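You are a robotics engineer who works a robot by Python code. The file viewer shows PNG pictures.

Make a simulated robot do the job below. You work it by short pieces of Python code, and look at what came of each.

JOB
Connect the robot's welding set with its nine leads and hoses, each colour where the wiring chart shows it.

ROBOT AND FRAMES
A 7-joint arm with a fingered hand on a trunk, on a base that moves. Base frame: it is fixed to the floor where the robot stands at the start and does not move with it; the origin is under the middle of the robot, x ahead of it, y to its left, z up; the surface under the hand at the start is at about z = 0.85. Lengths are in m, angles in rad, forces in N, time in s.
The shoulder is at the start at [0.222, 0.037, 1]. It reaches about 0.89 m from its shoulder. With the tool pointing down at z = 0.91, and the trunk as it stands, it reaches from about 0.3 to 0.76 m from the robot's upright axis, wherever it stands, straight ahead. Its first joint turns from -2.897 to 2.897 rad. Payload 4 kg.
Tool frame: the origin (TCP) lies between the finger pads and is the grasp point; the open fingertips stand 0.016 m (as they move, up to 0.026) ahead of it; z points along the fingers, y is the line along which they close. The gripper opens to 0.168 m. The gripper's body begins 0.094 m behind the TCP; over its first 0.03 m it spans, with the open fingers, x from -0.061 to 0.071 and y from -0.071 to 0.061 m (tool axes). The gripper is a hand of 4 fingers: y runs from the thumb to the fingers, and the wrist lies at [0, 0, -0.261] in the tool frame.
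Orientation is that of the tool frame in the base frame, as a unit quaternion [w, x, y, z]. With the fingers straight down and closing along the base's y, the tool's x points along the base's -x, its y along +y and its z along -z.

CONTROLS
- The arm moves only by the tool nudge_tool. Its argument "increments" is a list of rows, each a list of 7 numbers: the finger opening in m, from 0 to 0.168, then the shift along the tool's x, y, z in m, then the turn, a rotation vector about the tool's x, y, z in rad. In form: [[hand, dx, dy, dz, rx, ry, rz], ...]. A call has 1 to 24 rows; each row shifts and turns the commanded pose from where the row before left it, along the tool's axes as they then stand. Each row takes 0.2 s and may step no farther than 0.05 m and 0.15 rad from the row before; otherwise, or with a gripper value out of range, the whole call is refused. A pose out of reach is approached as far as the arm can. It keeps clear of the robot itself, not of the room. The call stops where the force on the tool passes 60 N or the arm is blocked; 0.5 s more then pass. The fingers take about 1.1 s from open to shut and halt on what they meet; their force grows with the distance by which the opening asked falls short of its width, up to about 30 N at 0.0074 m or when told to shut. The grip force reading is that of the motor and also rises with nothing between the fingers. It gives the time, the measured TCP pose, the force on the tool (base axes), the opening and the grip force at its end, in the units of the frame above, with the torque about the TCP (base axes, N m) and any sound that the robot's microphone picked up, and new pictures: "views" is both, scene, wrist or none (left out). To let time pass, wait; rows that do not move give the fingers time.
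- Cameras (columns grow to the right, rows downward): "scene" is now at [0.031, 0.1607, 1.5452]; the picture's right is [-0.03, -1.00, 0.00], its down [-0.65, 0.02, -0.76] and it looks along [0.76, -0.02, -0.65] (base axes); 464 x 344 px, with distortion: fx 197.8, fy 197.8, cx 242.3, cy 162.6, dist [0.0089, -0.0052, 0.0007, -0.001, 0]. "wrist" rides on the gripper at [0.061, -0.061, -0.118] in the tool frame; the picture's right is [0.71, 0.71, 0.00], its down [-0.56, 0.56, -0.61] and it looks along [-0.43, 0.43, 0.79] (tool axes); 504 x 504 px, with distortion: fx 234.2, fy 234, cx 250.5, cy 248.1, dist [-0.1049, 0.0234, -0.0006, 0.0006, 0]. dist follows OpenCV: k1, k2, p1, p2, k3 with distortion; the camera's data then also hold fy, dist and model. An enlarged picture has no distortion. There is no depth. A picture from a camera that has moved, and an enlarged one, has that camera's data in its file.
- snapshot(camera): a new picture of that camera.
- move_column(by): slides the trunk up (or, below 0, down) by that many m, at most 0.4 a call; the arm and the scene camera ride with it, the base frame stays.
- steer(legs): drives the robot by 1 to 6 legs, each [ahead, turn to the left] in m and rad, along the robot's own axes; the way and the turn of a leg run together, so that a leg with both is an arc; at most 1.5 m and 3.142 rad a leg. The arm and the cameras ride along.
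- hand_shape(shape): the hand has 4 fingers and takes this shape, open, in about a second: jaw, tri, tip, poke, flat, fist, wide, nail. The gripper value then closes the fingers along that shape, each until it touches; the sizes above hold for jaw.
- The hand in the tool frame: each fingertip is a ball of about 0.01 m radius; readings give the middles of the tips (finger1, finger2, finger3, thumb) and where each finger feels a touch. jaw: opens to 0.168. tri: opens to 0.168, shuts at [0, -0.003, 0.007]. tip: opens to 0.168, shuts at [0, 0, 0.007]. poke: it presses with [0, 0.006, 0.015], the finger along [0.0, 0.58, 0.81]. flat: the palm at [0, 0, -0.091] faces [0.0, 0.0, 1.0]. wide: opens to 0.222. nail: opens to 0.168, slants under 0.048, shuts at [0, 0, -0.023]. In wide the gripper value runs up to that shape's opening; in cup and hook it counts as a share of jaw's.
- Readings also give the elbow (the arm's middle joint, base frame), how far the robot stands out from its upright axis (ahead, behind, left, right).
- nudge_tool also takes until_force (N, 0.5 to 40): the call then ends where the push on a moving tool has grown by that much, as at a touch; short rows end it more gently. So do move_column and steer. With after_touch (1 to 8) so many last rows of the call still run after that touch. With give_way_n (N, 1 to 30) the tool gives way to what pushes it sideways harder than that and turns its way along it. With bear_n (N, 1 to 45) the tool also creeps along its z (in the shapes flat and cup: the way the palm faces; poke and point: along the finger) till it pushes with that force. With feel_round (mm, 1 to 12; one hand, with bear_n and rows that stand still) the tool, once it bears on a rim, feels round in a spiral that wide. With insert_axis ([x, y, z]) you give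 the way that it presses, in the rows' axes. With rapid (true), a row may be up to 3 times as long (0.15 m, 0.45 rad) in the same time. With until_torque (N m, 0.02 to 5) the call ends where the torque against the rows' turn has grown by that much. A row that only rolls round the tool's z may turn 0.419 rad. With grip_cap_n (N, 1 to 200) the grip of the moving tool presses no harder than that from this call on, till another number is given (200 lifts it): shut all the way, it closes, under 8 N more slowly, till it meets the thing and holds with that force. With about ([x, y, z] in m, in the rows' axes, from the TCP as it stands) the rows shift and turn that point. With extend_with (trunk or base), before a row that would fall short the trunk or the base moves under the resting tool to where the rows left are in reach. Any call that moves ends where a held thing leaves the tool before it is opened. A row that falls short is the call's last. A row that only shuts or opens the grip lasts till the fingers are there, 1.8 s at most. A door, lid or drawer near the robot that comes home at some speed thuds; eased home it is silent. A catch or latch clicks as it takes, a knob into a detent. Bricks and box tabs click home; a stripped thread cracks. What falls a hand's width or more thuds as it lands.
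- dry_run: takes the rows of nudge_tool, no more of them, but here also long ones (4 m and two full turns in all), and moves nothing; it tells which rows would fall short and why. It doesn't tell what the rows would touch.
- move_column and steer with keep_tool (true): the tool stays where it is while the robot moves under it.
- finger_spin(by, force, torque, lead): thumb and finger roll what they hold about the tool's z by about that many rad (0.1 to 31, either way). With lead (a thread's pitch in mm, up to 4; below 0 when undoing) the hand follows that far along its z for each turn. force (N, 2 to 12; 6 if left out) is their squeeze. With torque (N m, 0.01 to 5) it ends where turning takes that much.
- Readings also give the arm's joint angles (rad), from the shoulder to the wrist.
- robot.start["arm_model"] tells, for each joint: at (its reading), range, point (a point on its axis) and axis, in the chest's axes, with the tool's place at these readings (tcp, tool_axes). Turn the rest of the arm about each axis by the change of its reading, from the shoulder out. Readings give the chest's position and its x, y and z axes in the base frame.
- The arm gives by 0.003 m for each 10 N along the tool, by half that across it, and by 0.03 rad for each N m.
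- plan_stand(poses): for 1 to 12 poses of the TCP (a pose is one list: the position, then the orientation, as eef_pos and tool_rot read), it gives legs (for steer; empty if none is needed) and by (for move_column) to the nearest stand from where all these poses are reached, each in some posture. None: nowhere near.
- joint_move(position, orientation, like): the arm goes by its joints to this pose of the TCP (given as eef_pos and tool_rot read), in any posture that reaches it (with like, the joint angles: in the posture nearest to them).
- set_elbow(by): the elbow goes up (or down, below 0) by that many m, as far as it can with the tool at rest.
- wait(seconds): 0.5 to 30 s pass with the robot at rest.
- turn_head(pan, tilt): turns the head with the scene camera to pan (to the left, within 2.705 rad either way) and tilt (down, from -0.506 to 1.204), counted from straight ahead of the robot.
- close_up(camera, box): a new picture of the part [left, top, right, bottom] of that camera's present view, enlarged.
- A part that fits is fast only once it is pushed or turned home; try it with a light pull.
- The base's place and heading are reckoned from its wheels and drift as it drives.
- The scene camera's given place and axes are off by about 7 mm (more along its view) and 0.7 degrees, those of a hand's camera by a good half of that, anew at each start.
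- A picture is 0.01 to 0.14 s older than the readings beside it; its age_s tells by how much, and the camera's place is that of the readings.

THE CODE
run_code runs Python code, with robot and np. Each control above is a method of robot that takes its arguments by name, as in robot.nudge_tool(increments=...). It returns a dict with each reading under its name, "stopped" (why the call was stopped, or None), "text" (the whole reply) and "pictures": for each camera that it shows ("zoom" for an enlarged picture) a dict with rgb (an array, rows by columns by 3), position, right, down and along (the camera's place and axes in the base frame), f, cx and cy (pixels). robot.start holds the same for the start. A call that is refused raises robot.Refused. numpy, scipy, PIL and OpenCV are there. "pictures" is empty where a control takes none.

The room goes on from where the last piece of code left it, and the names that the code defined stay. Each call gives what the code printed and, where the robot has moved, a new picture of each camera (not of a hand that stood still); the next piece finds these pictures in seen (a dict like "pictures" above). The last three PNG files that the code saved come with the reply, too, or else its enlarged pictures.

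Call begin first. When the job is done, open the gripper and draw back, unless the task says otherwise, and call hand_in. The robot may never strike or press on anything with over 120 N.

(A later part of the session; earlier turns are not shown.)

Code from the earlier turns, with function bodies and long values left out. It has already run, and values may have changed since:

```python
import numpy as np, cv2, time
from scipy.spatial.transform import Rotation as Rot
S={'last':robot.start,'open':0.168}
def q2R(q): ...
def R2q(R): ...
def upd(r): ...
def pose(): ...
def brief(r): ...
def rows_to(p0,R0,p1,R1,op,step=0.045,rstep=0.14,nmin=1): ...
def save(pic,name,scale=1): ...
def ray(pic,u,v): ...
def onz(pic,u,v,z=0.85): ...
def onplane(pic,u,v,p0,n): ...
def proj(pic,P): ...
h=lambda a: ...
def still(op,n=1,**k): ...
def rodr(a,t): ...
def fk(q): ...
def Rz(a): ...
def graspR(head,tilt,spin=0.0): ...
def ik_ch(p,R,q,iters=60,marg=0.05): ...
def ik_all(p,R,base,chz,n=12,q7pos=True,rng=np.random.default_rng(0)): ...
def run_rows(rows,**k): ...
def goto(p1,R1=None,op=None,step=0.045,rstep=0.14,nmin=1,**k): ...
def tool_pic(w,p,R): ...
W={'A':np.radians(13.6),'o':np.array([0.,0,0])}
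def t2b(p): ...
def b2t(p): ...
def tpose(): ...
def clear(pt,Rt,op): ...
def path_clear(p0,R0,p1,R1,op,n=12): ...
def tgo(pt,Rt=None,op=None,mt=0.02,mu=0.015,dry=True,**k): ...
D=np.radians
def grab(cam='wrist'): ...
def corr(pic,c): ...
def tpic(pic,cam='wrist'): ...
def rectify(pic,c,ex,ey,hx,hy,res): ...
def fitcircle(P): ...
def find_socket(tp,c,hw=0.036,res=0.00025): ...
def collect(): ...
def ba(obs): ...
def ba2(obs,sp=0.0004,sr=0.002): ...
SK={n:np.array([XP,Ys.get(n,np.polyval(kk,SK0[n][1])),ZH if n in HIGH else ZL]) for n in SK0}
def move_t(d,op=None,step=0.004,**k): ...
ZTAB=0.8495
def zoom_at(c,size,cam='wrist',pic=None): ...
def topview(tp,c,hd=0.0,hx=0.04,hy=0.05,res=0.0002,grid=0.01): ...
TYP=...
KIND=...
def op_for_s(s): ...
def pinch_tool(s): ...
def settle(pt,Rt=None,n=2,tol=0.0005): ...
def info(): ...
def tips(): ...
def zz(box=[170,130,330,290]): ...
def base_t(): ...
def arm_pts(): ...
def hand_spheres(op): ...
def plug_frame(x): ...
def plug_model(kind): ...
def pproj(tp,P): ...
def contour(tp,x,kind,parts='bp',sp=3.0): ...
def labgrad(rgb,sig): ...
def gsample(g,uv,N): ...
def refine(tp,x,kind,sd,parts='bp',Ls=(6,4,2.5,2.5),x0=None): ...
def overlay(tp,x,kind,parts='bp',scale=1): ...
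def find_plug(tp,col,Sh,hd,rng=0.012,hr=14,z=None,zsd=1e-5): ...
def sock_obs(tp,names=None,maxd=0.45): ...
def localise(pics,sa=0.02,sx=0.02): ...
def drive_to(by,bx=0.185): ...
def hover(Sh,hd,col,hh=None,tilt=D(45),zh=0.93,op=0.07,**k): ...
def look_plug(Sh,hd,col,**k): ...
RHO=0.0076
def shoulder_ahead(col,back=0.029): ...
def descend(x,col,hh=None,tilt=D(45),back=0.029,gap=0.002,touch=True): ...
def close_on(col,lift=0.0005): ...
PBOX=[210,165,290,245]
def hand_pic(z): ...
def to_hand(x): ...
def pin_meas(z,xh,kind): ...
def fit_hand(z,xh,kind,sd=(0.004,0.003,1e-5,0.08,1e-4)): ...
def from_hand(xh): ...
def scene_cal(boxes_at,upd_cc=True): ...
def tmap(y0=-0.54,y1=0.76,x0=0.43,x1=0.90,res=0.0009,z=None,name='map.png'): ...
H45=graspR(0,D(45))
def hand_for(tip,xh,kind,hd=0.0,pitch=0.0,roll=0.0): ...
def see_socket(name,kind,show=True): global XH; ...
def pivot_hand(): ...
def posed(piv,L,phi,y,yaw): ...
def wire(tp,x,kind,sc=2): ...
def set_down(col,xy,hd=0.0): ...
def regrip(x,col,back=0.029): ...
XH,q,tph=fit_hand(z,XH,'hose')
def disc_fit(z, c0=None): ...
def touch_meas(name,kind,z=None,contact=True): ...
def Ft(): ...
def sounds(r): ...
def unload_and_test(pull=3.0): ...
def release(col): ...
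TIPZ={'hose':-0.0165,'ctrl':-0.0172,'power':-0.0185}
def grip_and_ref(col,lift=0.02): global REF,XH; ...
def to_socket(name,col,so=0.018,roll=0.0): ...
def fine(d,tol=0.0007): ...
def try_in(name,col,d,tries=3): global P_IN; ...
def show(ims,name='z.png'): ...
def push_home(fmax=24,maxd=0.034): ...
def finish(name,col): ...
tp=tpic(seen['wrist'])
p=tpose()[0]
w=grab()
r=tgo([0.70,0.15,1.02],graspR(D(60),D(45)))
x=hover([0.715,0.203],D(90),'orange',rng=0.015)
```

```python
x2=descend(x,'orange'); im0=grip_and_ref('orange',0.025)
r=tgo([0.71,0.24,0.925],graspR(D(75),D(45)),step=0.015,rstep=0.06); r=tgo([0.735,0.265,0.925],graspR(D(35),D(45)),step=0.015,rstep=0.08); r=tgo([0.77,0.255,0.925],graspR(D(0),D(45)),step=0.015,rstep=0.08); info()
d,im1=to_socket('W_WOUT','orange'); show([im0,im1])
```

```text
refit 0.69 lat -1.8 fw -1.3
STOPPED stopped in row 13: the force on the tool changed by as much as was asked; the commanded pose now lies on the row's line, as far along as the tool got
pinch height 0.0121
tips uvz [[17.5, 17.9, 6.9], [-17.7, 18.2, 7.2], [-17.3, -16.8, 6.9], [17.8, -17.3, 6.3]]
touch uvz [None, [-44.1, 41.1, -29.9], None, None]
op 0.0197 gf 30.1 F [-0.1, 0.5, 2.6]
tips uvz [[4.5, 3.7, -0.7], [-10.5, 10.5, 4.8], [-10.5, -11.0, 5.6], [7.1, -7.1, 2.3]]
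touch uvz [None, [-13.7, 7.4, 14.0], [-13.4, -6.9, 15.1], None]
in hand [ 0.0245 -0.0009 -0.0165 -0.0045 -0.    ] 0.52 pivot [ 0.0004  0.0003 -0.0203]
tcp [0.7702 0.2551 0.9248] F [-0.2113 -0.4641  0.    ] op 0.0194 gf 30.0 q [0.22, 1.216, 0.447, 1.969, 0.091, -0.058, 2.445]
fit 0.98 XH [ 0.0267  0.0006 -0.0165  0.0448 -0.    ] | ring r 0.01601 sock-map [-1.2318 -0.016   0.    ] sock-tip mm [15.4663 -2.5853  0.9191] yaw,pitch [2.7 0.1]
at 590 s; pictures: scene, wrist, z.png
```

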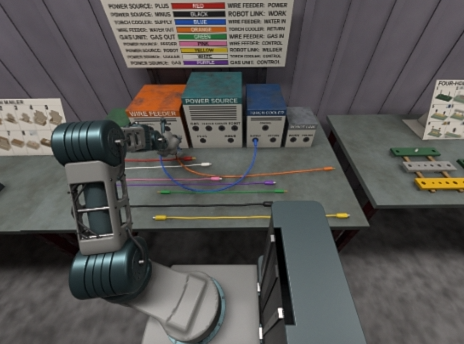

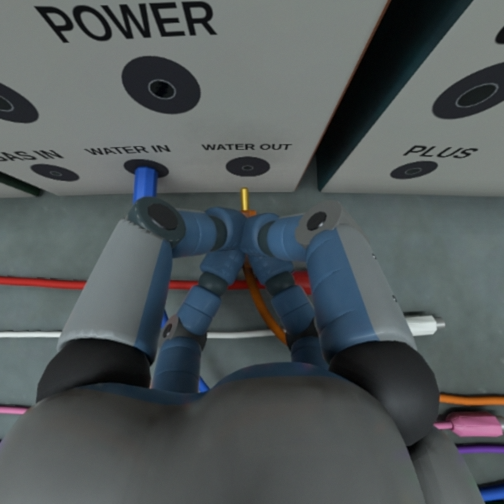

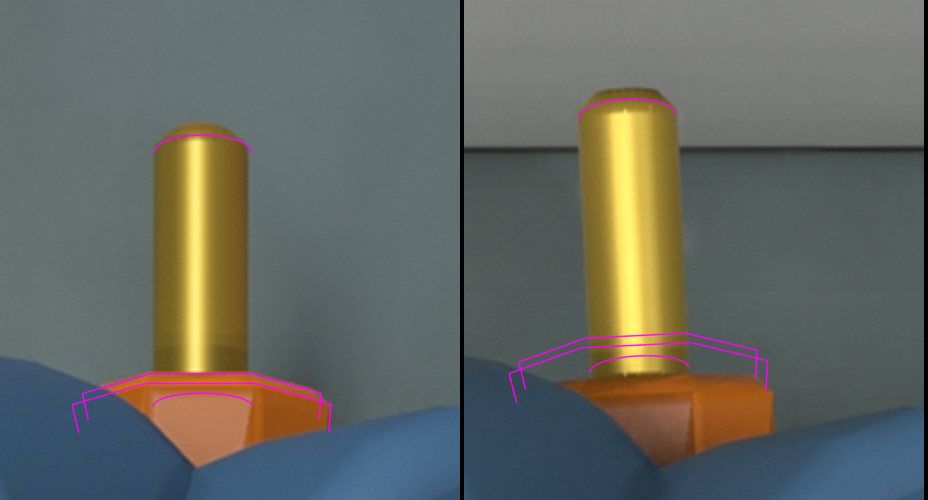

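```python
PIVZ={'hose':-0.0175,'ctrl':-0.018,'power':-0.019}; PIVX={'hose':-0.003,'ctrl':-0.004,'power':-0.005}
def est_pitch(z,kind,xh,verbose=True):
    tp=hand_pic(z); g=labgrad(tp['rgb'],1.0); t=TYP[kind]
    x1,q,_=fit_hand(z,xh,kind); tip0=x1[:3]+plug_frame(x1)[:,0]*t['pl']; ry=tip0-tp['position']; out=[]
    body,pin=plug_model(kind); Lt=np.hypot(tip0[0]-PIVX[kind],tip0[2]-PIVZ[kind])
    for phi in np.arange(-8,35,2.0):
        zt=PIVZ[kind]+Lt*np.sin(D(phi)); tip=tp['position']+ry*(zt-tp['position'][2])/ry[2]
        x=np.array([0,0,0,x1[3],D(phi)]); x[:3]=tip-plug_frame(x)[:,0]*t['pl']
        x,qq=refine(tp,x,kind,[0.004,0.003,1e-5,0.08,1e-4],'p',Ls=(5,2.5)); F=plug_frame(x); sc=[]
        for ring in (body[0:8],body[8:16]):
            P=[];N=[]
            for i in (0,1,2):
                s=np.linspace(0.1,0.9,10) if i==1 else (np.linspace(0.4,0.95,5) if i==0 else np.linspace(0.05,0.6,5))
                a,b=pproj(tp,x[:3]+ring[[i,i+1]]@F.T); e=(b-a)/np.linalg.norm(b-a); P+=[a+(b-a)*k for k in s]; N+=[[e[1],-e[0]]]*len(s)
            sc.append(np.sqrt(gsample(g,np.array(P)[None],np.array(N)[None])).mean())
        out.append((phi,sc[0],sc[1],qq,x))
    if verbose: print(' '.join(f'{o[0]:.0f}:{o[1]:.1f}/{o[2]:.1f}' for o in out))
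    return out
def pitch_sheet(z,kind,out,phis):
    tp=hand_pic(z); ims=[]
    for ph in phis:
        o=min(out,key=lambda o:abs(o[0]-ph)); im=wire(tp,o[4],kind); u,v=(pproj(tp,o[4][None,:3])[0]*2).astype(int)
        im=im[max(0,v-330):v+90,max(0,u-170):u+170].copy(); cv2.putText(im,f'{o[0]:.0f}',(5,25),0,0.8,(255,255,0),2); ims.append(im)
    return ims
z=zz(PBOX); out=est_pitch(z,'hose',XH); show(pitch_sheet(z,'hose',out,[12,16,20,24]))
out0=est_pitch(REF['z'],'hose',REF['x']); tips()
```

```text
-8:0.4/0.4 -6:0.5/0.4 -4:0.5/0.4 -2:0.5/0.6 0:0.6/0.6 2:0.6/0.7 4:0.8/0.6 6:0.6/1.9 8:1.0/2.0 10:2.6/1.5 12:1.8/1.3 14:1.2/1.3 16:1.3/0.9 18:1.3/0.8 20:0.9/0.8 22:0.8/0.8 24:0.8/0.8 26:0.8/1.2 28:0.8/1.4 30:0.8/1.0 32:1.2/0.8 34:1.4/0.6
-8:0.5/0.7 -6:0.7/0.4 -4:0.4/1.0 -2:1.0/3.3 0:3.4/1.2 2:1.7/1.6 4:1.8/1.1 6:1.5/0.6 8:0.7/0.7 10:0.6/0.7 12:0.7/1.1 14:0.7/1.3 16:1.1/1.1 18:1.4/1.1 20:1.2/0.9 22:1.1/0.6 24:1.0/0.4 26:0.9/0.4 28:0.6/0.4 30:0.4/0.5 32:0.5/0.5 34:0.4/0.5
tips uvz [[4.5, 3.7, -0.7], [-10.5, 10.5, 4.8], [-10.5, -11.0, 5.6], [7.1, -7.1, 2.3]]
touch uvz [None, [-14.5, 7.4, 14.6], [-15.1, -8.7, 15.1], None]
at 592 s; pictures: z.png
```

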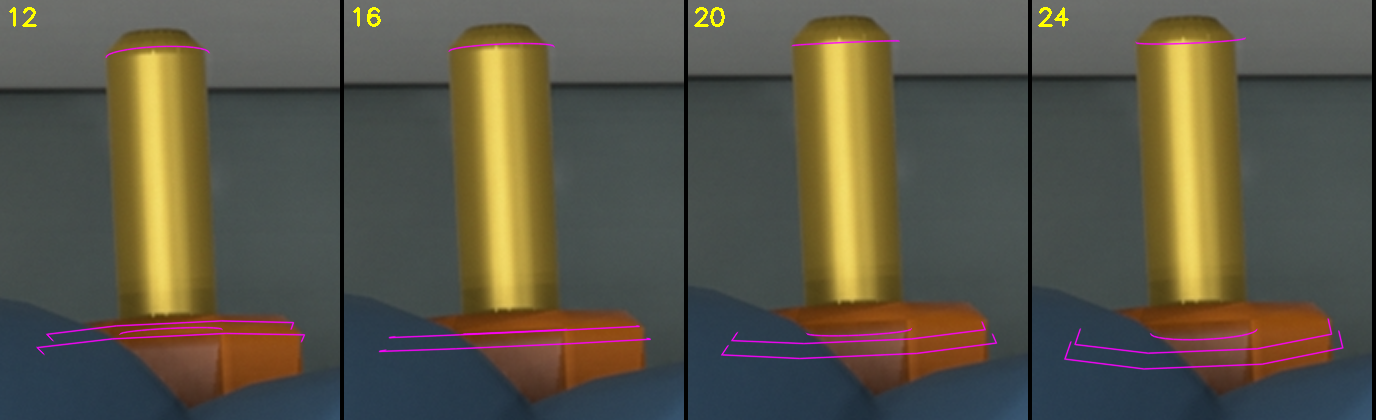

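```python
def set_pitch(kind,z=None,add=1.0):
    global XH
    z=zz(PBOX) if z is None else z
    out=est_pitch(z,kind,XH,verbose=False); s0=np.array([o[1] for o in out]); s1=np.array([o[2] for o in out]); sc=s0+np.r_[0,s1[:-1]]
    k=int(sc.argmax()); XH=out[k][4].copy(); print('pitch',out[k][0],'score',sc[k].round(1),'XH',XH); return pitch_sheet(z,kind,out,[out[k][0]])[0]
def to_socket(name,col,so=0.018,roll=0.0,maxtip=11):
    kind=KIND[col]; psi=max(0,XH[4]-D(maxtip)); S['roll']=roll
    pt,Rt=hand_for(SK[name]-[so,0,0],XH,kind,pitch=psi,roll=roll); tgo(pt,Rt,step=0.012,rstep=0.05,mu=0.005,mt=0.003); settle(pt,Rt)
    im=set_pitch(kind); psi=max(0,XH[4]-D(maxtip))
    pt,Rt=hand_for(SK[name]-[so,0,0],XH,kind,pitch=psi,roll=roll); tgo(pt,Rt,step=0.012,rstep=0.05,mu=0.005,mt=0.003,dry=False); settle(pt,Rt)
    d,a=see_socket(name,kind,show=False); d[2]+=0.0005
    return d,im
d,im1=to_socket('W_WOUT','orange'); ims=try_in('W_WOUT','orange',d); show([im1]+ims)
```

```text
pitch 10.0 score 4.8 XH [ 0.0245  0.0004 -0.0123  0.0507  0.1745]
fit 0.75 XH [ 0.0247  0.0005 -0.0123  0.0627  0.1745] | ring r 0.01618 sock-map [ 1.4114 -0.4438  0.    ] sock-tip mm [17.9398 -0.438  -0.8433] yaw,pitch [ 0.8 -0.2]
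disc 1.0 sock-map [-0.3  0.7  0.4] pinfit 0.91 | hole-tip (model) [2.7 1.1 0.7] (if touching) [-0.   0.9 14.2] tip z in hand if touching -22.4 model -9.6
STOPPED stopped in row 7: the force on the tool changed by as much as was asked; the commanded pose now lies on the row's line, as far along as the tool got
disc 1.0 sock-map [-0.5 -0.   1.4] pinfit 0.98 | hole-tip (model) [-0.9 -0.6  0.4] (if touching) [ 0.  -0.5 -4.3] tip z in hand if touching -5.1 model -9.6
  try 0 stopped True pin shortened 0.1 F [-1.  -0.1 -1.3]
STOPPED stopped in row 9: the force on the tool changed by as much as was asked; the commanded pose now lies on the row's line, as far along as the tool got
disc 0.99 sock-map [-0.8 -1.2  0.8] pinfit 0.89 | hole-tip (model) [-1.5 -0.1  4. ] (if touching) [ 0.   0.1 -4.2] tip z in hand if touching -1.8 model -9.6
  try 1 stopped True pin shortened 2.5 F [-0.8  0.1  0.4]
ENTERED?
at 620 s; pictures: scene, wrist, z.png
```

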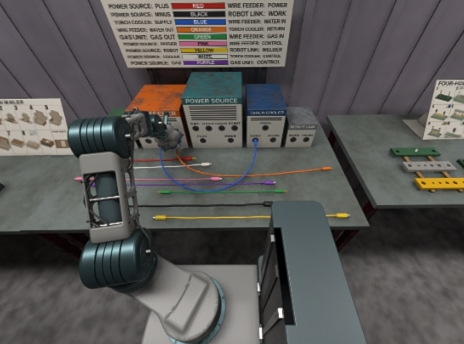

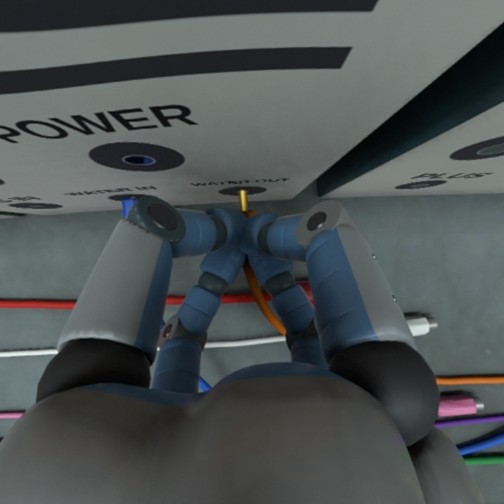

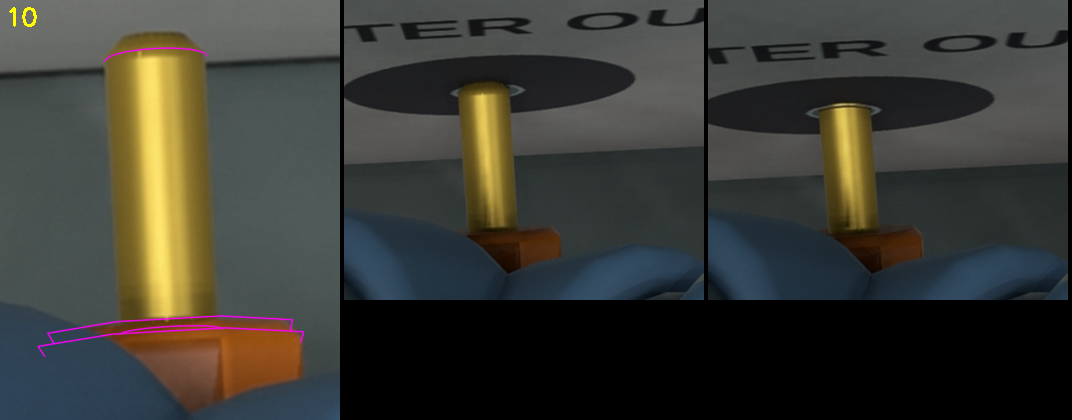

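```python
def level(name,col,adv=0.002):
    kind=KIND[col]; z=zz(PBOX); c,Q,qd=disc_fit(z,SK[name]); p,R=tpose(); Qh=R@H45.T
    t=pivot_hand(); piv=np.array([t[0],XH[1]-0.028*np.sin(XH[3]),0.5*(PIVZ[kind]+min(t[2]-0.001,-0.0155))])
    pw=p+Qh@piv; hole=p+Qh@c; hole[2]=0.5*(hole[2]+SK[name][2]); dv=hole-pw; psi=np.arctan2(dv[2],dv[0]); yaw=np.arctan2(dv[1],dv[0])
    Lh=np.linalg.norm(dv); pw1=hole-[Lh-adv,0,0]
    Q1=rodr(np.array([1.,0,0]),S.get('roll',0))@Rz(-XH[3]); print('level: psi',np.degrees(psi).round(1),'yaw',np.degrees(yaw).round(1),'pivot move',((pw1-pw)*1000).round(1))
    rv=Rot.from_matrix(Q1@Qh.T).as_rotvec(); n=max(1,int(np.ceil(max(np.linalg.norm(rv)/0.045,np.linalg.norm(pw1-pw)/0.002))))
    pp,RR=p,R
    for i in range(1,n+1):
        s=i/n; dd=dv/Lh*(1-s)+np.array([1.,0,0])*s; dd/=np.linalg.norm(dd); pv=hole-dd*(Lh-adv*s); Qs=Rot.from_rotvec(rv*s).as_matrix()@Qh
        p1=pv-Qs@piv; R1=Qs@H45; r=run_rows(rows_to(pp,RR,p1,R1,S['open'],0.001,0.02)); pp,RR=p1,R1; f=Ft()
        if np.abs(f).max()>9: print('force',f); break
    print('levelled F',Ft()); return zz(PBOX)['rgb'][60:400,60:440]
im=level('W_WOUT','orange'); save(dict(rgb=im),'z.png'); tips()
```

```text
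level: psi 10.6 yaw 2.4 pivot move [1.3 1.5 7. ]
levelled F [-0.  -0.1 -0.3]
tips uvz [[10.5, 10.7, 7.3], [-10.0, 9.6, 6.6], [-10.3, -10.8, 6.7], [10.3, -10.4, 6.6]]
at 627 s; pictures: scene, wrist, z.png
```

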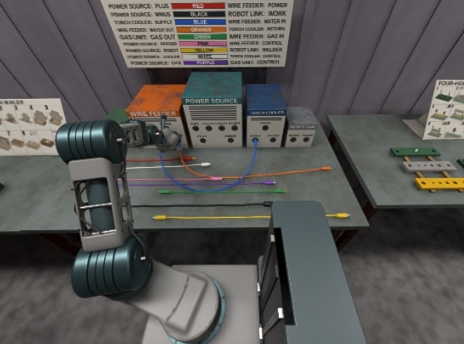

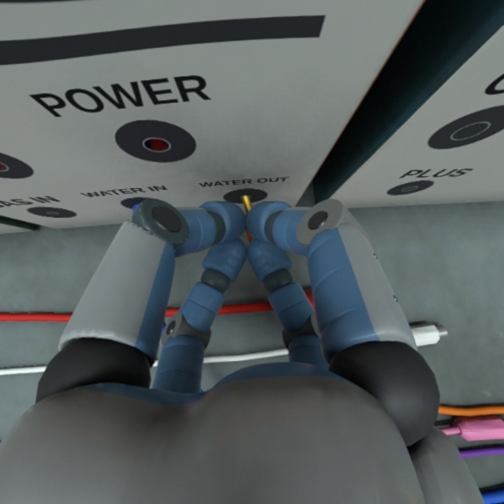

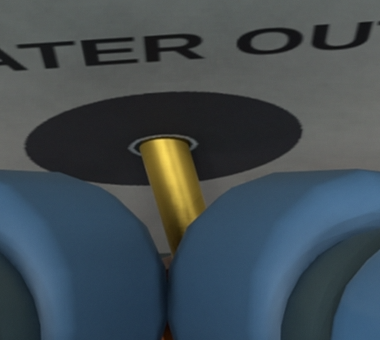

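```python
r=move_t([-0.012,0,0.02],step=0.005); print(Ft()); r=still(0.06,2); S['open']=0.06
p,R=tpose(); r=tgo(p+[-0.005,0,0.005],graspR(D(0),D(45)),mu=0.004); info()
z=zoom_at(SK['W_WOUT']-[0.03,0,0.005],0.11); zs=zoom_at(SK['W_WOUT']-[0.03,0,0.005],0.2,'scene'); show([z['rgb'],zs['rgb']])
```

```text
[-0.3  0.7  0.5]
tcp [0.8234 0.2536 0.9501] F [-0.0621 -0.7044 -0.5   ] op 0.0599 gf 0.1 q [0.325, 1.115, 0.497, 1.775, 0.087, 0.086, 2.431]
at 631 s; pictures: scene, wrist, z.png
```

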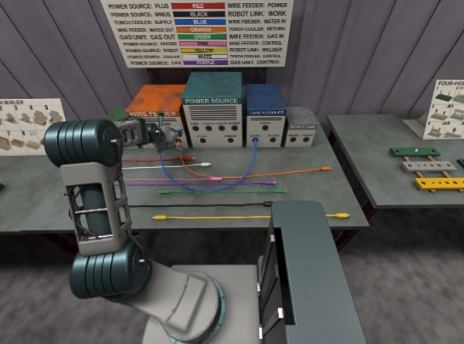

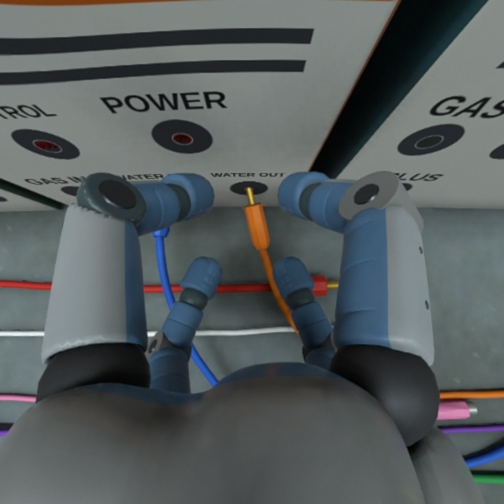

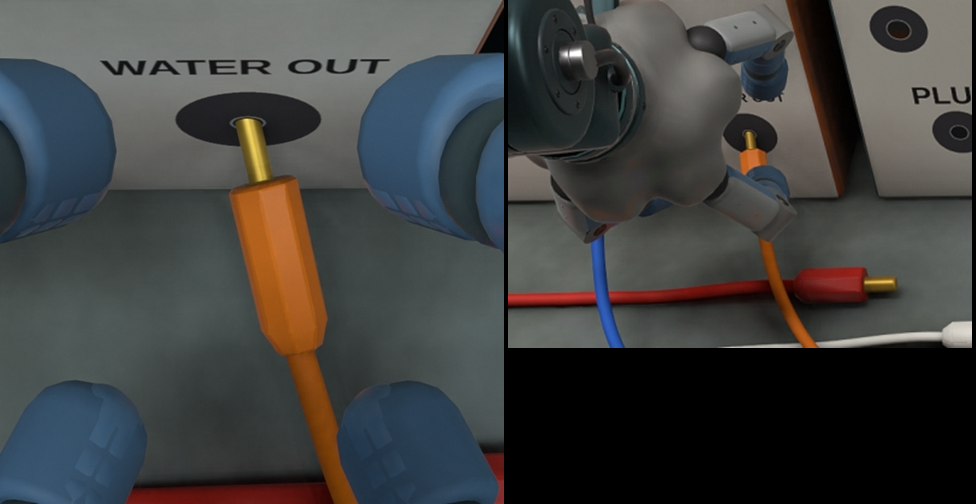

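```python
def fit_hanging(name,col,z,depth=0.002):
    kind=KIND[col]; t=TYP[kind]; tp=tpic(z); c,Q,qd=disc_fit(z,SK[name]); hp=hand_pic(z)
    M1=np.stack([tp[k] for k in ('right','down','along')],1); M0=np.stack([hp[k] for k in ('right','down','along')],1)
    hole=tp['position']+M1@M0.T@(c-hp['position']); g=labgrad(tp['rgb'],1.5); best=(-1,)
    for yaw in np.arange(-25,26,1.0):
        for pit in np.arange(-6,34,2.0):
            for dep in (0.001,0.002,0.003,0.004,0.006):
                x=np.array([0,0,0,D(yaw),D(pit)]); x[:3]=hole-plug_frame(x)[:,0]*(t['pl']-dep)
                M,N,Lb=contour(tp,x,kind,'b',sp=12); uv=pproj(tp,x[:3]+M@plug_frame(x).T); sc=np.sqrt(gsample(g,uv[None],N[None])).mean()
                if sc>best[0]: best=(sc,x,dep)
    x=best[1].copy(); print('hanging: yaw,pitch',np.degrees(x[3:]),'depth',best[2],'disc',round(qd,2),'hole-map',(hole-SK[name])*1000); im=overlay(tp,x,kind,'b')
    # express in the frame of the arm's readings
    xh=x.copy(); Qc=M0@M1.T; xh[:3]=hp['position']+Qc@(x[:3]-tp['position']); a=Qc@plug_frame(x)[:,0]; xh[3]=np.arctan2(a[1],a[0]); xh[4]=np.arcsin(a[2])
    return from_hand(xh),im
def straddle(x,col,back=0.028,low=0.0005,gap=0.004):
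    Rp=TYP[KIND[col]]['R']; s=Rp+RHO; Rt=graspR(x[3],D(45)); C=x[:3]-plug_frame(x)[:,0]*back-[0,0,low]
    pt=C-Rt@pinch_tool(s); op=op_for_s(s+gap)
    tgo(pt+[-0.003,0,0.022],Rt,op=op,mu=0.003); settle(pt+[0,0,0.02],Rt); goto(t2b(pt),Rz(W['A'])@Rt,step=0.003); settle(pt,Rt); print('F',Ft()); tips()
xg,im=fit_hanging('W_WOUT','orange',z); print(xg)
straddle(xg,'orange'); zs=zoom_at(SK['W_WOUT']-[0.03,0,0.005],0.12,'scene'); show([im,zz()['rgb'],zs['rgb']])
```

```text
hanging: yaw,pitch [13. 12.] depth 0.002 disc 1.0 hole-map [-1.3339  1.1528  1.2079]
[0.8635 0.2488 0.9019 0.2252 0.2076]
Traceback (most recent call last):
  File "code63", line 21, in <module>
    straddle(xg,'orange'); zs=zoom_at(SK['W_WOUT']-[0.03,0,0.005],0.12,'scene'); show([im,zz()['rgb'],zs['rgb']])
    ~~~~~~~~^^^^^^^^^^^^^
  File "code63", line 19, in straddle
    tgo(pt+[-0.003,0,0.022],Rt,op=op,mu=0.003); settle(pt+[0,0,0.02],Rt); goto(t2b(pt),Rz(W['A'])@Rt,step=0.003); settle(pt,Rt); print('F',Ft()); tips()
    ~~~^^^^^^^^^^^^^^^^^^^^^^^^^^^^^^^^^^^^^^^
  File "code15", line 31, in tgo
    if c[0]<min(mt,c0[0]-0.001) or c[1]<min(mu,c0[1]-0.001): raise RuntimeError(f'clearance {c}')
                                                             ^^^^^^^^^^^^^^^^^^^^^^^^^^^^^^^^^^^^
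RuntimeError: clearance [ 0.0483 -0.003 ]
at 631 s; pictures: none, as the robot has not moved
```

```python
op=op_for_s(0.0072+RHO+0.004); r=still(op,2); S['open']=op
xg[2]-=0.001; xg[4]=D(14)
def straddle(x,col,back=0.028,low=0.0005,gap=0.004):
    Rp=TYP[KIND[col]]['R']; s=Rp+RHO; Rt=graspR(x[3],D(45)); C=x[:3]-plug_frame(x)[:,0]*back-[0,0,low]
    pt=C-Rt@pinch_tool(s); op=op_for_s(s+gap)
    tgo(pt+[-0.003,0,0.022],Rt,op=op,mu=0.001); settle(pt+[0,0,0.02],Rt); goto(t2b(pt),Rz(W['A'])@Rt,step=0.003); settle(pt,Rt); print('F',Ft()); tips()
straddle(xg,'orange',back=0.029); zs=zoom_at(SK['W_WOUT']-[0.03,0,0.005],0.12,'scene'); show([zz()['rgb'],zs['rgb']])
```

```text
F [ 0.9 -0.3  0.9]
tips uvz [[18.5, 19.7, 6.8], [-18.9, 18.7, 6.9], [-19.2, -19.6, 5.8], [19.4, -19.3, 6.4]]
at 637 s; pictures: scene, wrist, z.png
```

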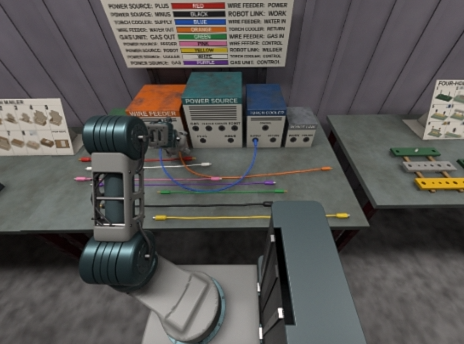

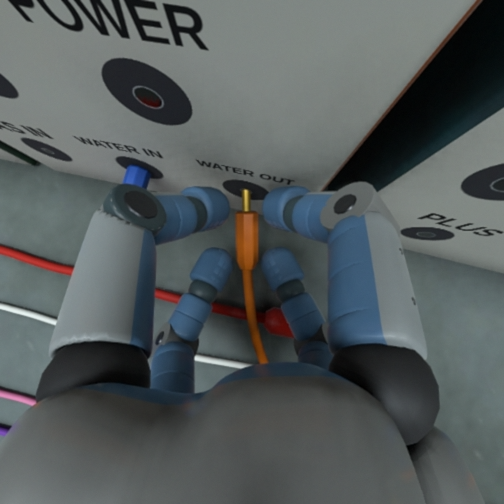

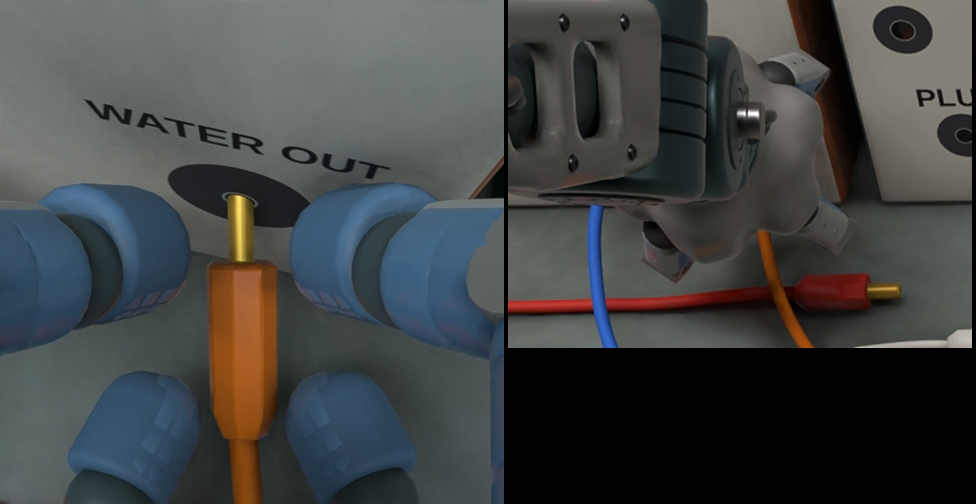

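```python
move_t([0.001*np.cos(xg[3]),0.001*np.sin(xg[3]),0]); close_on('orange',lift=0); print('pivot',pivot_hand()); save(zz(),'z.png')
```

```text
op 0.0171 gf 30.3 F [-1.7, -0.8, -2.1]
tips uvz [[4.3, 4.9, 0.5], [-10.7, 10.5, 5.2], [-10.3, -11.5, 4.7], [7.4, -6.8, 1.7]]
touch uvz [None, [-13.3, 6.9, 12.8], [-13.4, -6.6, 13.8], None]
pivot [-0.     -0.0002 -0.0188]
at 646 s; pictures: scene, wrist, z.png
```

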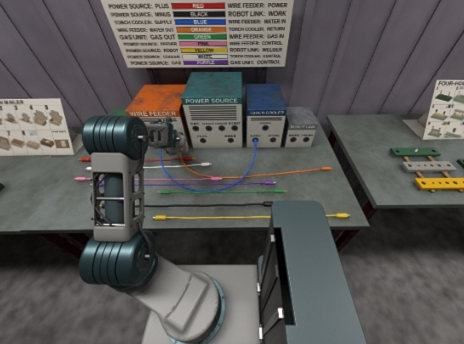

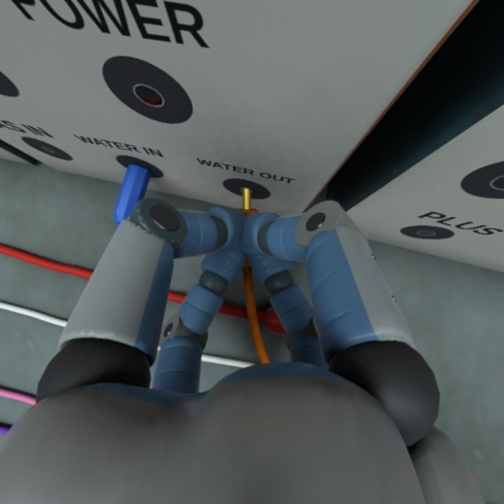

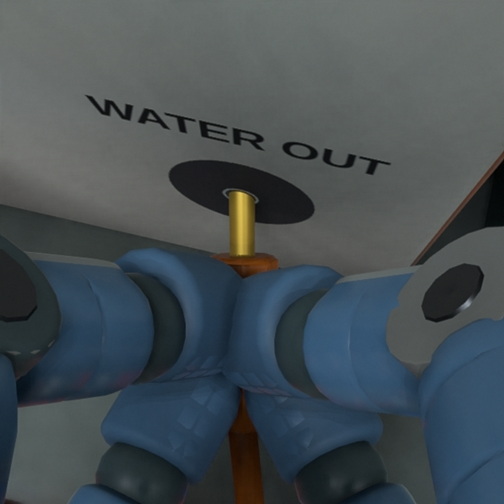

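```python
op=op_for_s(0.0072+RHO+0.004); r=still(op,2); S['open']=op; za=zz()
move_t([0.0015,0,-0.0065],step=0.002); print(Ft()); tips(); zb=zz()
close_on('orange',lift=0); print('pivot',pivot_hand()); show([za['rgb'],zb['rgb'],zz()['rgb']])
```

```text
[-0.1 -0.3  0. ]
tips uvz [[19.0, 18.8, 7.1], [-20.4, 19.4, 7.0], [-19.4, -19.9, 7.3], [19.2, -19.6, 5.2]]
op 0.0273 gf 30.3 F [-4.5, -2.8, 6.4]
tips uvz [[7.6, 6.7, 0.0], [-12.7, 13.4, 4.2], [-13.6, -14.2, 6.1], [8.2, -8.5, 0.0]]
touch uvz [[10.3, 3.0, 11.4], [-13.0, 6.9, 3.6], [-13.5, -8.0, 5.9], [11.3, -4.4, 10.4]]
pivot [-0.006   0.0005 -0.0127]
at 653 s; pictures: scene, wrist, z.png
```

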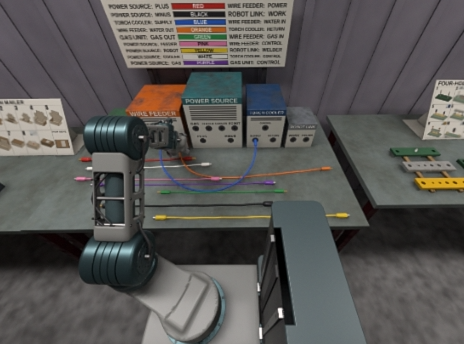

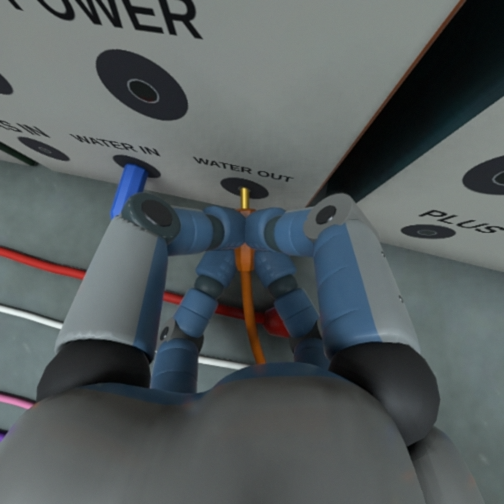

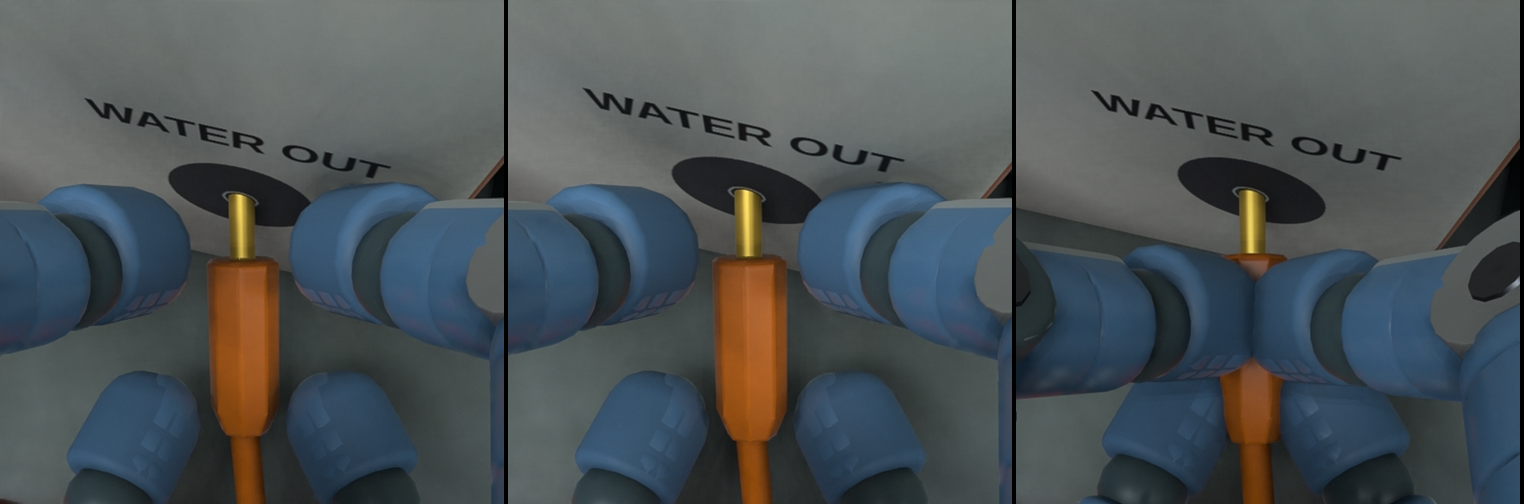

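```python
def level(name,col,adv=0.002,below=0.002):
    kind=KIND[col]; z=zz(PBOX); c,Q,qd=disc_fit(z,SK[name]); p,R=tpose(); Qh=R@H45.T
    t=pivot_hand(); piv=np.array([t[0],XH[1]-0.028*np.sin(XH[3]),t[2]-below])
    pw=p+Qh@piv; hole=p+Qh@c; hole[2]=0.5*(hole[2]+SK[name][2]); dv=hole-pw; psi=np.arctan2(dv[2],dv[0]); yaw=np.arctan2(dv[1],dv[0])
    Lh=np.linalg.norm(dv); pw1=hole-[Lh-adv,0,0]
    Q1=rodr(np.array([1.,0,0]),S.get('roll',0))@Rz(-XH[3]); print('level: psi',np.degrees(psi).round(1),'yaw',np.degrees(yaw).round(1),'pivot move',((pw1-pw)*1000).round(1))
    rv=Rot.from_matrix(Q1@Qh.T).as_rotvec(); n=max(1,int(np.ceil(max(np.linalg.norm(rv)/0.045,np.linalg.norm(pw1-pw)/0.002))))
    pp,RR=p,R; log=[]
    for i in range(1,n+1):
        s=i/n; dd=dv/Lh*(1-s)+np.array([1.,0,0])*s; dd/=np.linalg.norm(dd); pv=hole-dd*(Lh-adv*s); Qs=Rot.from_rotvec(rv*s).as_matrix()@Qh
        p1=pv-Qs@piv; R1=Qs@H45; r=run_rows(rows_to(pp,RR,p1,R1,S['open'],0.001,0.02)); pp,RR=p1,R1; f=Ft(); log.append(f.tolist())
        if np.abs(f).max()>12: print('force',f); break
    print('levelled F',log); return zz(PBOX)['rgb'][60:400,60:440]
XH=np.array([0.026,-0.0007,-0.014,0.0,0.0]); im=level('W_WOUT','orange',adv=0.001,below=0.001); tips(); save(dict(rgb=im),'z.png')
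```

```text
level: psi 17.2 yaw 15.1 pivot move [-2.3 11.  12.6]
levelled F [[-6.3, -2.1, 7.6], [-4.9, -1.6, 6.4], [-3.2, -2.4, 3.6], [-4.4, -2.6, 2.8], [-1.6, -3.4, 3.6], [-2.3, -2.8, 0.9], [-1.6, -3.4, -0.2], [-1.5, -2.2, -1.5], [-0.8, -2.6, -1.1]]
tips uvz [[5.2, 4.8, -0.4], [-12.2, 12.0, 3.9], [-14.0, -14.1, 4.5], [5.7, -5.7, -1.6]]
touch uvz [None, [-12.2, 6.0, 3.6], [-14.1, -8.6, 5.0], None]
at 662 s; pictures: scene, wrist, z.png
```

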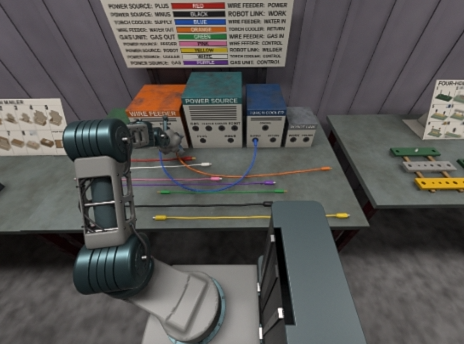

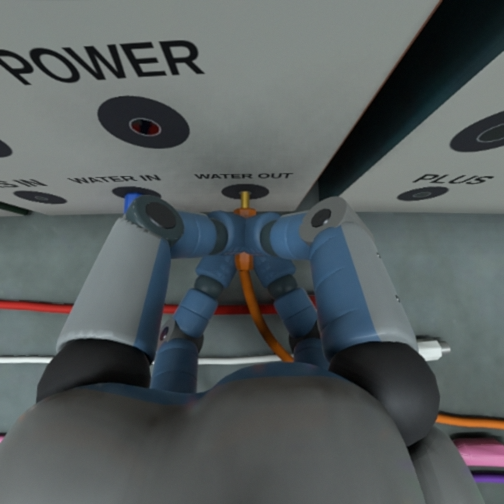

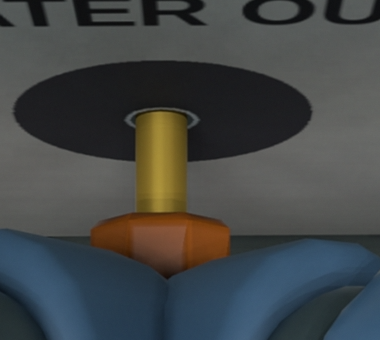

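```python
move_t([0,-0.0007,0]); ok=push_home(); tips()
if ok: show(finish('W_WOUT','orange'))
else: save(zz(PBOX),'z.png')
```

```text
push [(-1.2, -3.6), (1.0, -3.3), (3.5, -4.4), (3.8, -7.4), (5.5, -9.2), (5.2, -12.1), (7.5, -14.0), (7.8, -15.8), (11.2, -13.1, ['heard: snap'])] F [-14.   -2.6   1. ] snap True
tips uvz [[4.0, 4.6, 0.0], [-12.0, 12.4, 2.8], [-14.2, -13.6, 5.9], [5.9, -5.9, -0.4]]
touch uvz [None, [-12.3, 6.4, 4.6], [-14.9, -9.1, 5.6], None]
STOPPED stopped in row 3: the force on the tool changed by as much as was asked; the commanded pose now lies on the row's line, as far along as the tool got
unloaded [-0.7 -1.9 -0.8] pull [ 2.8 -1.1 -1. ] moved [-0.5 -0.7  0.5] []
tips uvz [[16.9, 17.3, 6.2], [-18.1, 17.1, 6.0], [-17.5, -17.7, 7.1], [17.0, -16.7, 6.0]]
touch uvz [[21.8, 13.4, 17.1], None, None, [21.5, -13.3, 17.2]]
released [-1.  -0.4 -0.4] [-0.6  0.4  0.6] []
at 675 s; pictures: scene, wrist, z.png
```

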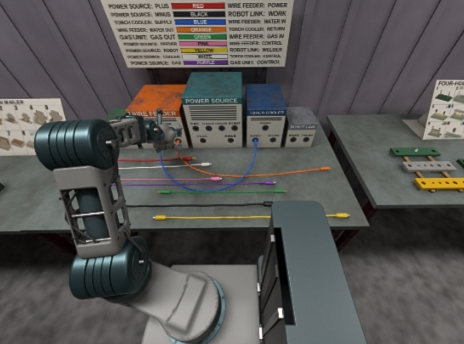

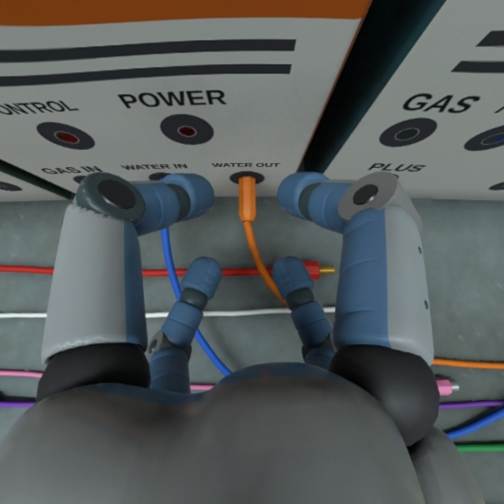

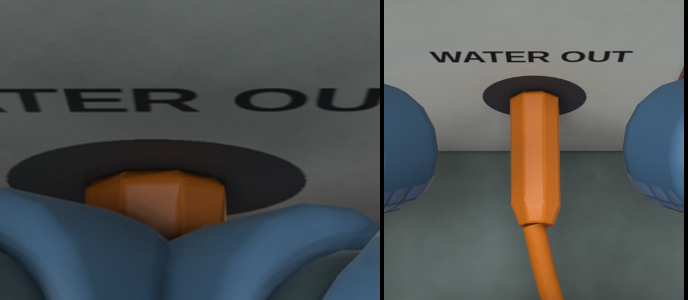

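```python
def grip_ok(col):
    r=S['last']; t=r.get('touch') or [None]*4
    if not all(isinstance(k,(list,tuple)) for k in t[1:3]): return False
    return pivot_hand()[2]>-0.0165-(TYP[KIND[col]]['R']-0.0072)*0.7
def close_table(col,tries=3):
    Rp=TYP[KIND[col]]['R']; oc=op_for_s(Rp+RHO); oo=S['open']; p0=tpose()[0]
    for i in range(tries):
        move_t([0,0,0.0004]); r=still(oc-0.002,2); S['open']=oc-0.002; g1=r['gripper_force']
        move_t([0,0,-0.003],step=0.001,until_force=2.5+i); z1=tpose()[0][2]
        move_t([0,0,-0.0006*(1+i)],op=oc-0.008); r=still(oc-0.008); r=still(max(oc-0.016,0),2); S['open']=max(oc-0.016,0)
        ok=grip_ok(col); print('grip try',i,'g1',g1,'dz',round((z1-p0[2])*1000,1),'op',r['opening'],'gf',r['gripper_force'],'F',Ft(),'ok',ok); tips()
        if ok: return True
        if i<tries-1:
            move_t([0,0,0.003]); r=still(oo,2); S['open']=oo; move_t([0,0,-0.004],step=0.001,until_force=2.5)
    return False
def grip_and_ref(col,lift=0.025):
    global XH,REF
    kind=KIND[col]
    if not close_table(col): raise RuntimeError('shallow grip')
    move_t([0,0,lift],step=0.005)
    z=zz(PBOX); x0=np.array([shoulder_ahead(col)+0.002,-0.0015,TIPZ[kind],0,0]); XH,q,tph=fit_hand(z,x0,kind)
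    REF=dict(z=z,x=XH.copy()); print('in hand',XH,round(q,2),'pivot',pivot_hand()); return wire(tph,XH,kind)[200:700,270:730]
def run_rows(rows,**k):
    r=None
    for i in range(0,len(rows),24):
        r=upd(robot.nudge_tool(increments=rows[i:i+24],**k))
        if r['stopped']:
            if 'as was asked' not in r['stopped']: print('STOPPED',r['stopped'])
            break
    return r
r=tgo([0.72,0.2,1.04],graspR(0,D(45)),op=0.07); r=tgo([0.70,-0.1,1.04],graspR(D(-10),D(50)))
drive_to(-0.11); r=upd(robot.wait(seconds=0.5)); localise([grab()])
tmap(y0=-0.55,y1=0.3)
sc=grab('scene')
```

```text
base [ 0.1855 -0.1094  1.5522] None
localise [['P_ROBOT', 'T_CTRL', 'T_RET', 'R_WORK', 'R_WELD']] dA deg 0.29 dxy [0.0022 0.0014] cost 7.1 base [ 0.1838 -0.1071  1.5481]
at 680 s; pictures: scene, wrist, map.png
```

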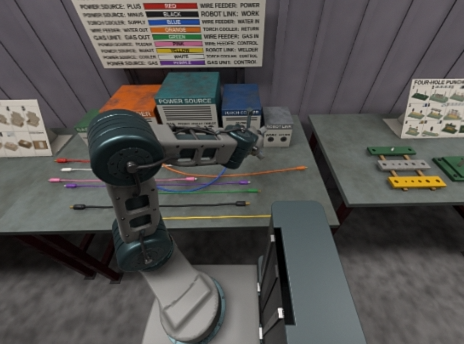

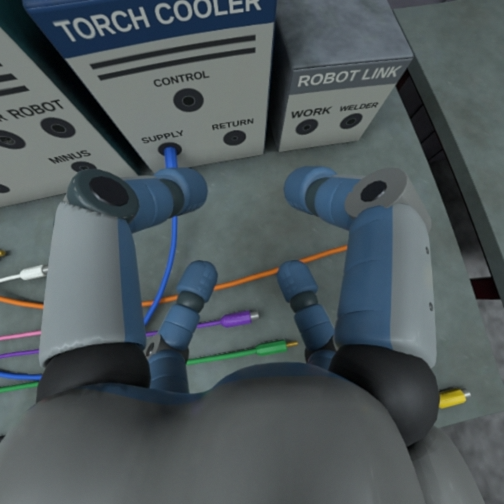

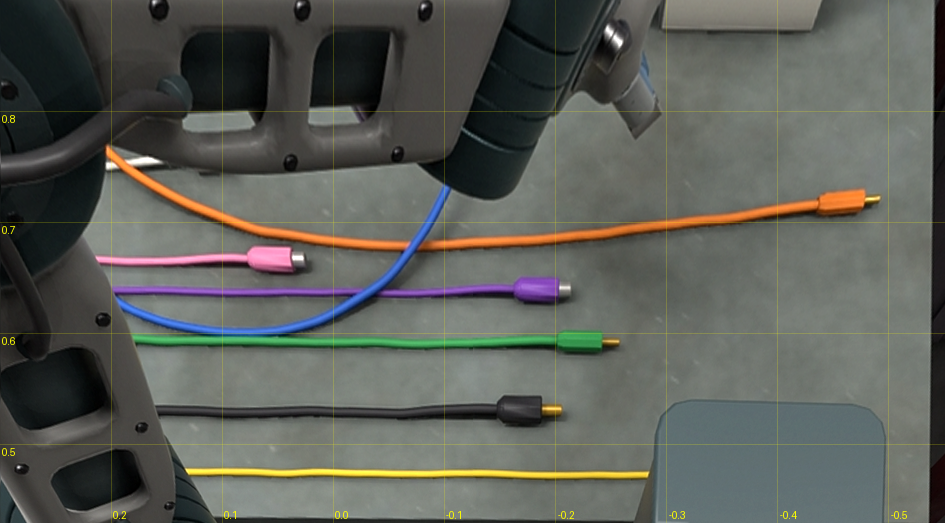

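```python
r=tgo([0.71,-0.36,1.0],graspR(D(-60),D(45))); x=hover([0.72,-0.478],D(-82),'orange'); info()
x2=descend(x,'orange'); im0=grip_and_ref('orange'); show([im0])
```

```text
orange shoulder [ 0.7198 -0.4748  0.8567] head [-84.4  -0. ] fit 0.71
tcp [ 0.7192 -0.457   0.9297] F [-0.3425  0.2876 -0.7   ] op 0.0688 gf 0.0 q [1.086, 1.07, 0.817, 1.321, 0.579, 0.344, 2.787]
refit 0.67 lat 0.5 fw 0.6
pinch height 0.012
tips uvz [[16.8, 17.3, 7.0], [-16.5, 16.8, 7.2], [-17.0, -17.9, 7.1], [17.6, -17.2, 7.0]]
touch uvz [None, [-21.8, 12.6, 16.5], [-21.5, -13.7, 17.6], None]
grip try 0 g1 0.1 dz 0.4 op 0.0193 gf 30.1 F [ 0.   0.4 -0.2] ok True
tips uvz [[3.4, 3.7, 0.7], [-11.2, 10.6, 4.0], [-11.0, -11.4, 4.4], [8.1, -8.3, 2.4]]
touch uvz [None, [-12.9, 5.8, 6.5], [-12.8, -5.7, 7.1], None]
in hand [ 0.0228 -0.0007 -0.0165  0.0024 -0.    ] 0.52 pivot [-0.0039 -0.0002 -0.0141]
at 704 s; pictures: scene, wrist, z.png
```

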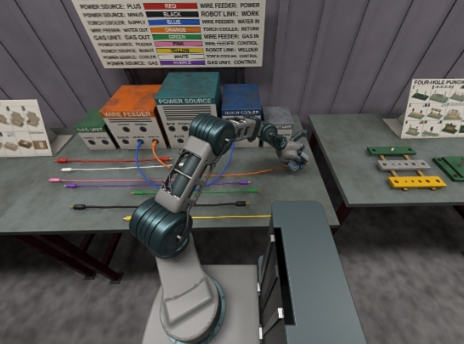

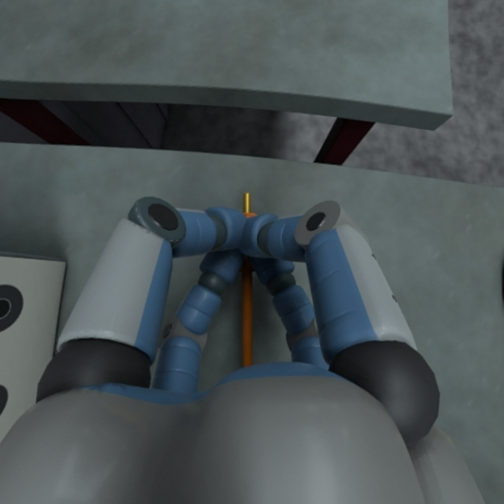

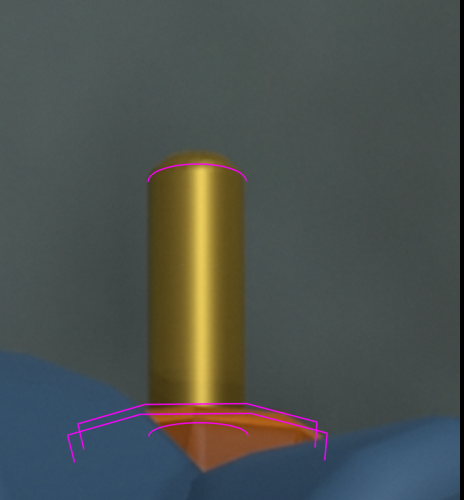

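```python
r=tgo([0.745,-0.40,0.915],graspR(D(-55),D(45)),step=0.015,rstep=0.08); r=tgo([0.77,-0.30,0.92],graspR(D(-20),D(45)),step=0.015,rstep=0.08); r=tgo([0.785,-0.235,0.922],graspR(D(0),D(45)),step=0.015,rstep=0.08); tips()
d,im1=to_socket('T_RET','orange'); ims=try_in('T_RET','orange',d); show([im1]+ims); tips()
```

```text
tips uvz [[3.4, 3.7, 0.7], [-11.2, 10.6, 4.0], [-10.4, -10.3, 5.0], [8.1, -8.3, 2.4]]
touch uvz [None, [-13.0, 5.2, 7.3], [-12.7, -6.6, 7.7], None]
pitch 4.0 score 3.3 XH [ 0.023  -0.0011 -0.0156 -0.0002  0.0698]
fit 0.5 XH [ 0.023  -0.0011 -0.0156 -0.0002  0.0698] | ring r 0.0161 sock-map [-1.8127 -0.1243  0.    ] sock-tip mm [15.8957  0.2165  0.1445] yaw,pitch [-0.1  0.2]
disc 0.93 sock-map [-1.8  0.5  0.1] pinfit 0.52 | hole-tip (model) [ 3.3 -0.6  0.9] (if touching) [-0.  -0.7 12. ] tip z in hand if touching -25.3 model -14.5
disc 0.88 sock-map [-1.3 -0.6  1.1] pinfit 0.67 | hole-tip (model) [-0.1 -0.5  2. ] (if touching) [-0.  -0.5  1.7] tip z in hand if touching -14.2 model -14.5
  try 0 stopped True pin shortened 0.1 F [-0.4 -0.2  0.1]
disc 0.23 sock-map [-11.3   0.6  31.9] pinfit 0.68 | hole-tip (model) [-8.  -0.1 32.2] (if touching) [-0.   0.2  5.3] tip z in hand if touching 11.8 model -14.5
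  try 1 stopped True pin shortened 0.2 F [-0.8 -0.5  0.2]
disc 0.95 sock-map [-2.2  0.6  0.3] pinfit 0.68 | hole-tip (model) [-0.2  2.1 -4.9] (if touching) [-0.   2.1 -5.5] tip z in hand if touching -13.9 model -14.5
  try 2 stopped True pin shortened 0.0 F [-1.  -0.3  0. ]
tips uvz [[3.4, 3.7, 0.7], [-11.2, 10.6, 4.0], [-10.4, -10.3, 5.0], [8.1, -8.3, 2.4]]
touch uvz [None, [-13.1, 5.4, 8.3], [-12.3, -6.1, 9.3], None]
at 746 s; pictures: scene, wrist, z.png
```

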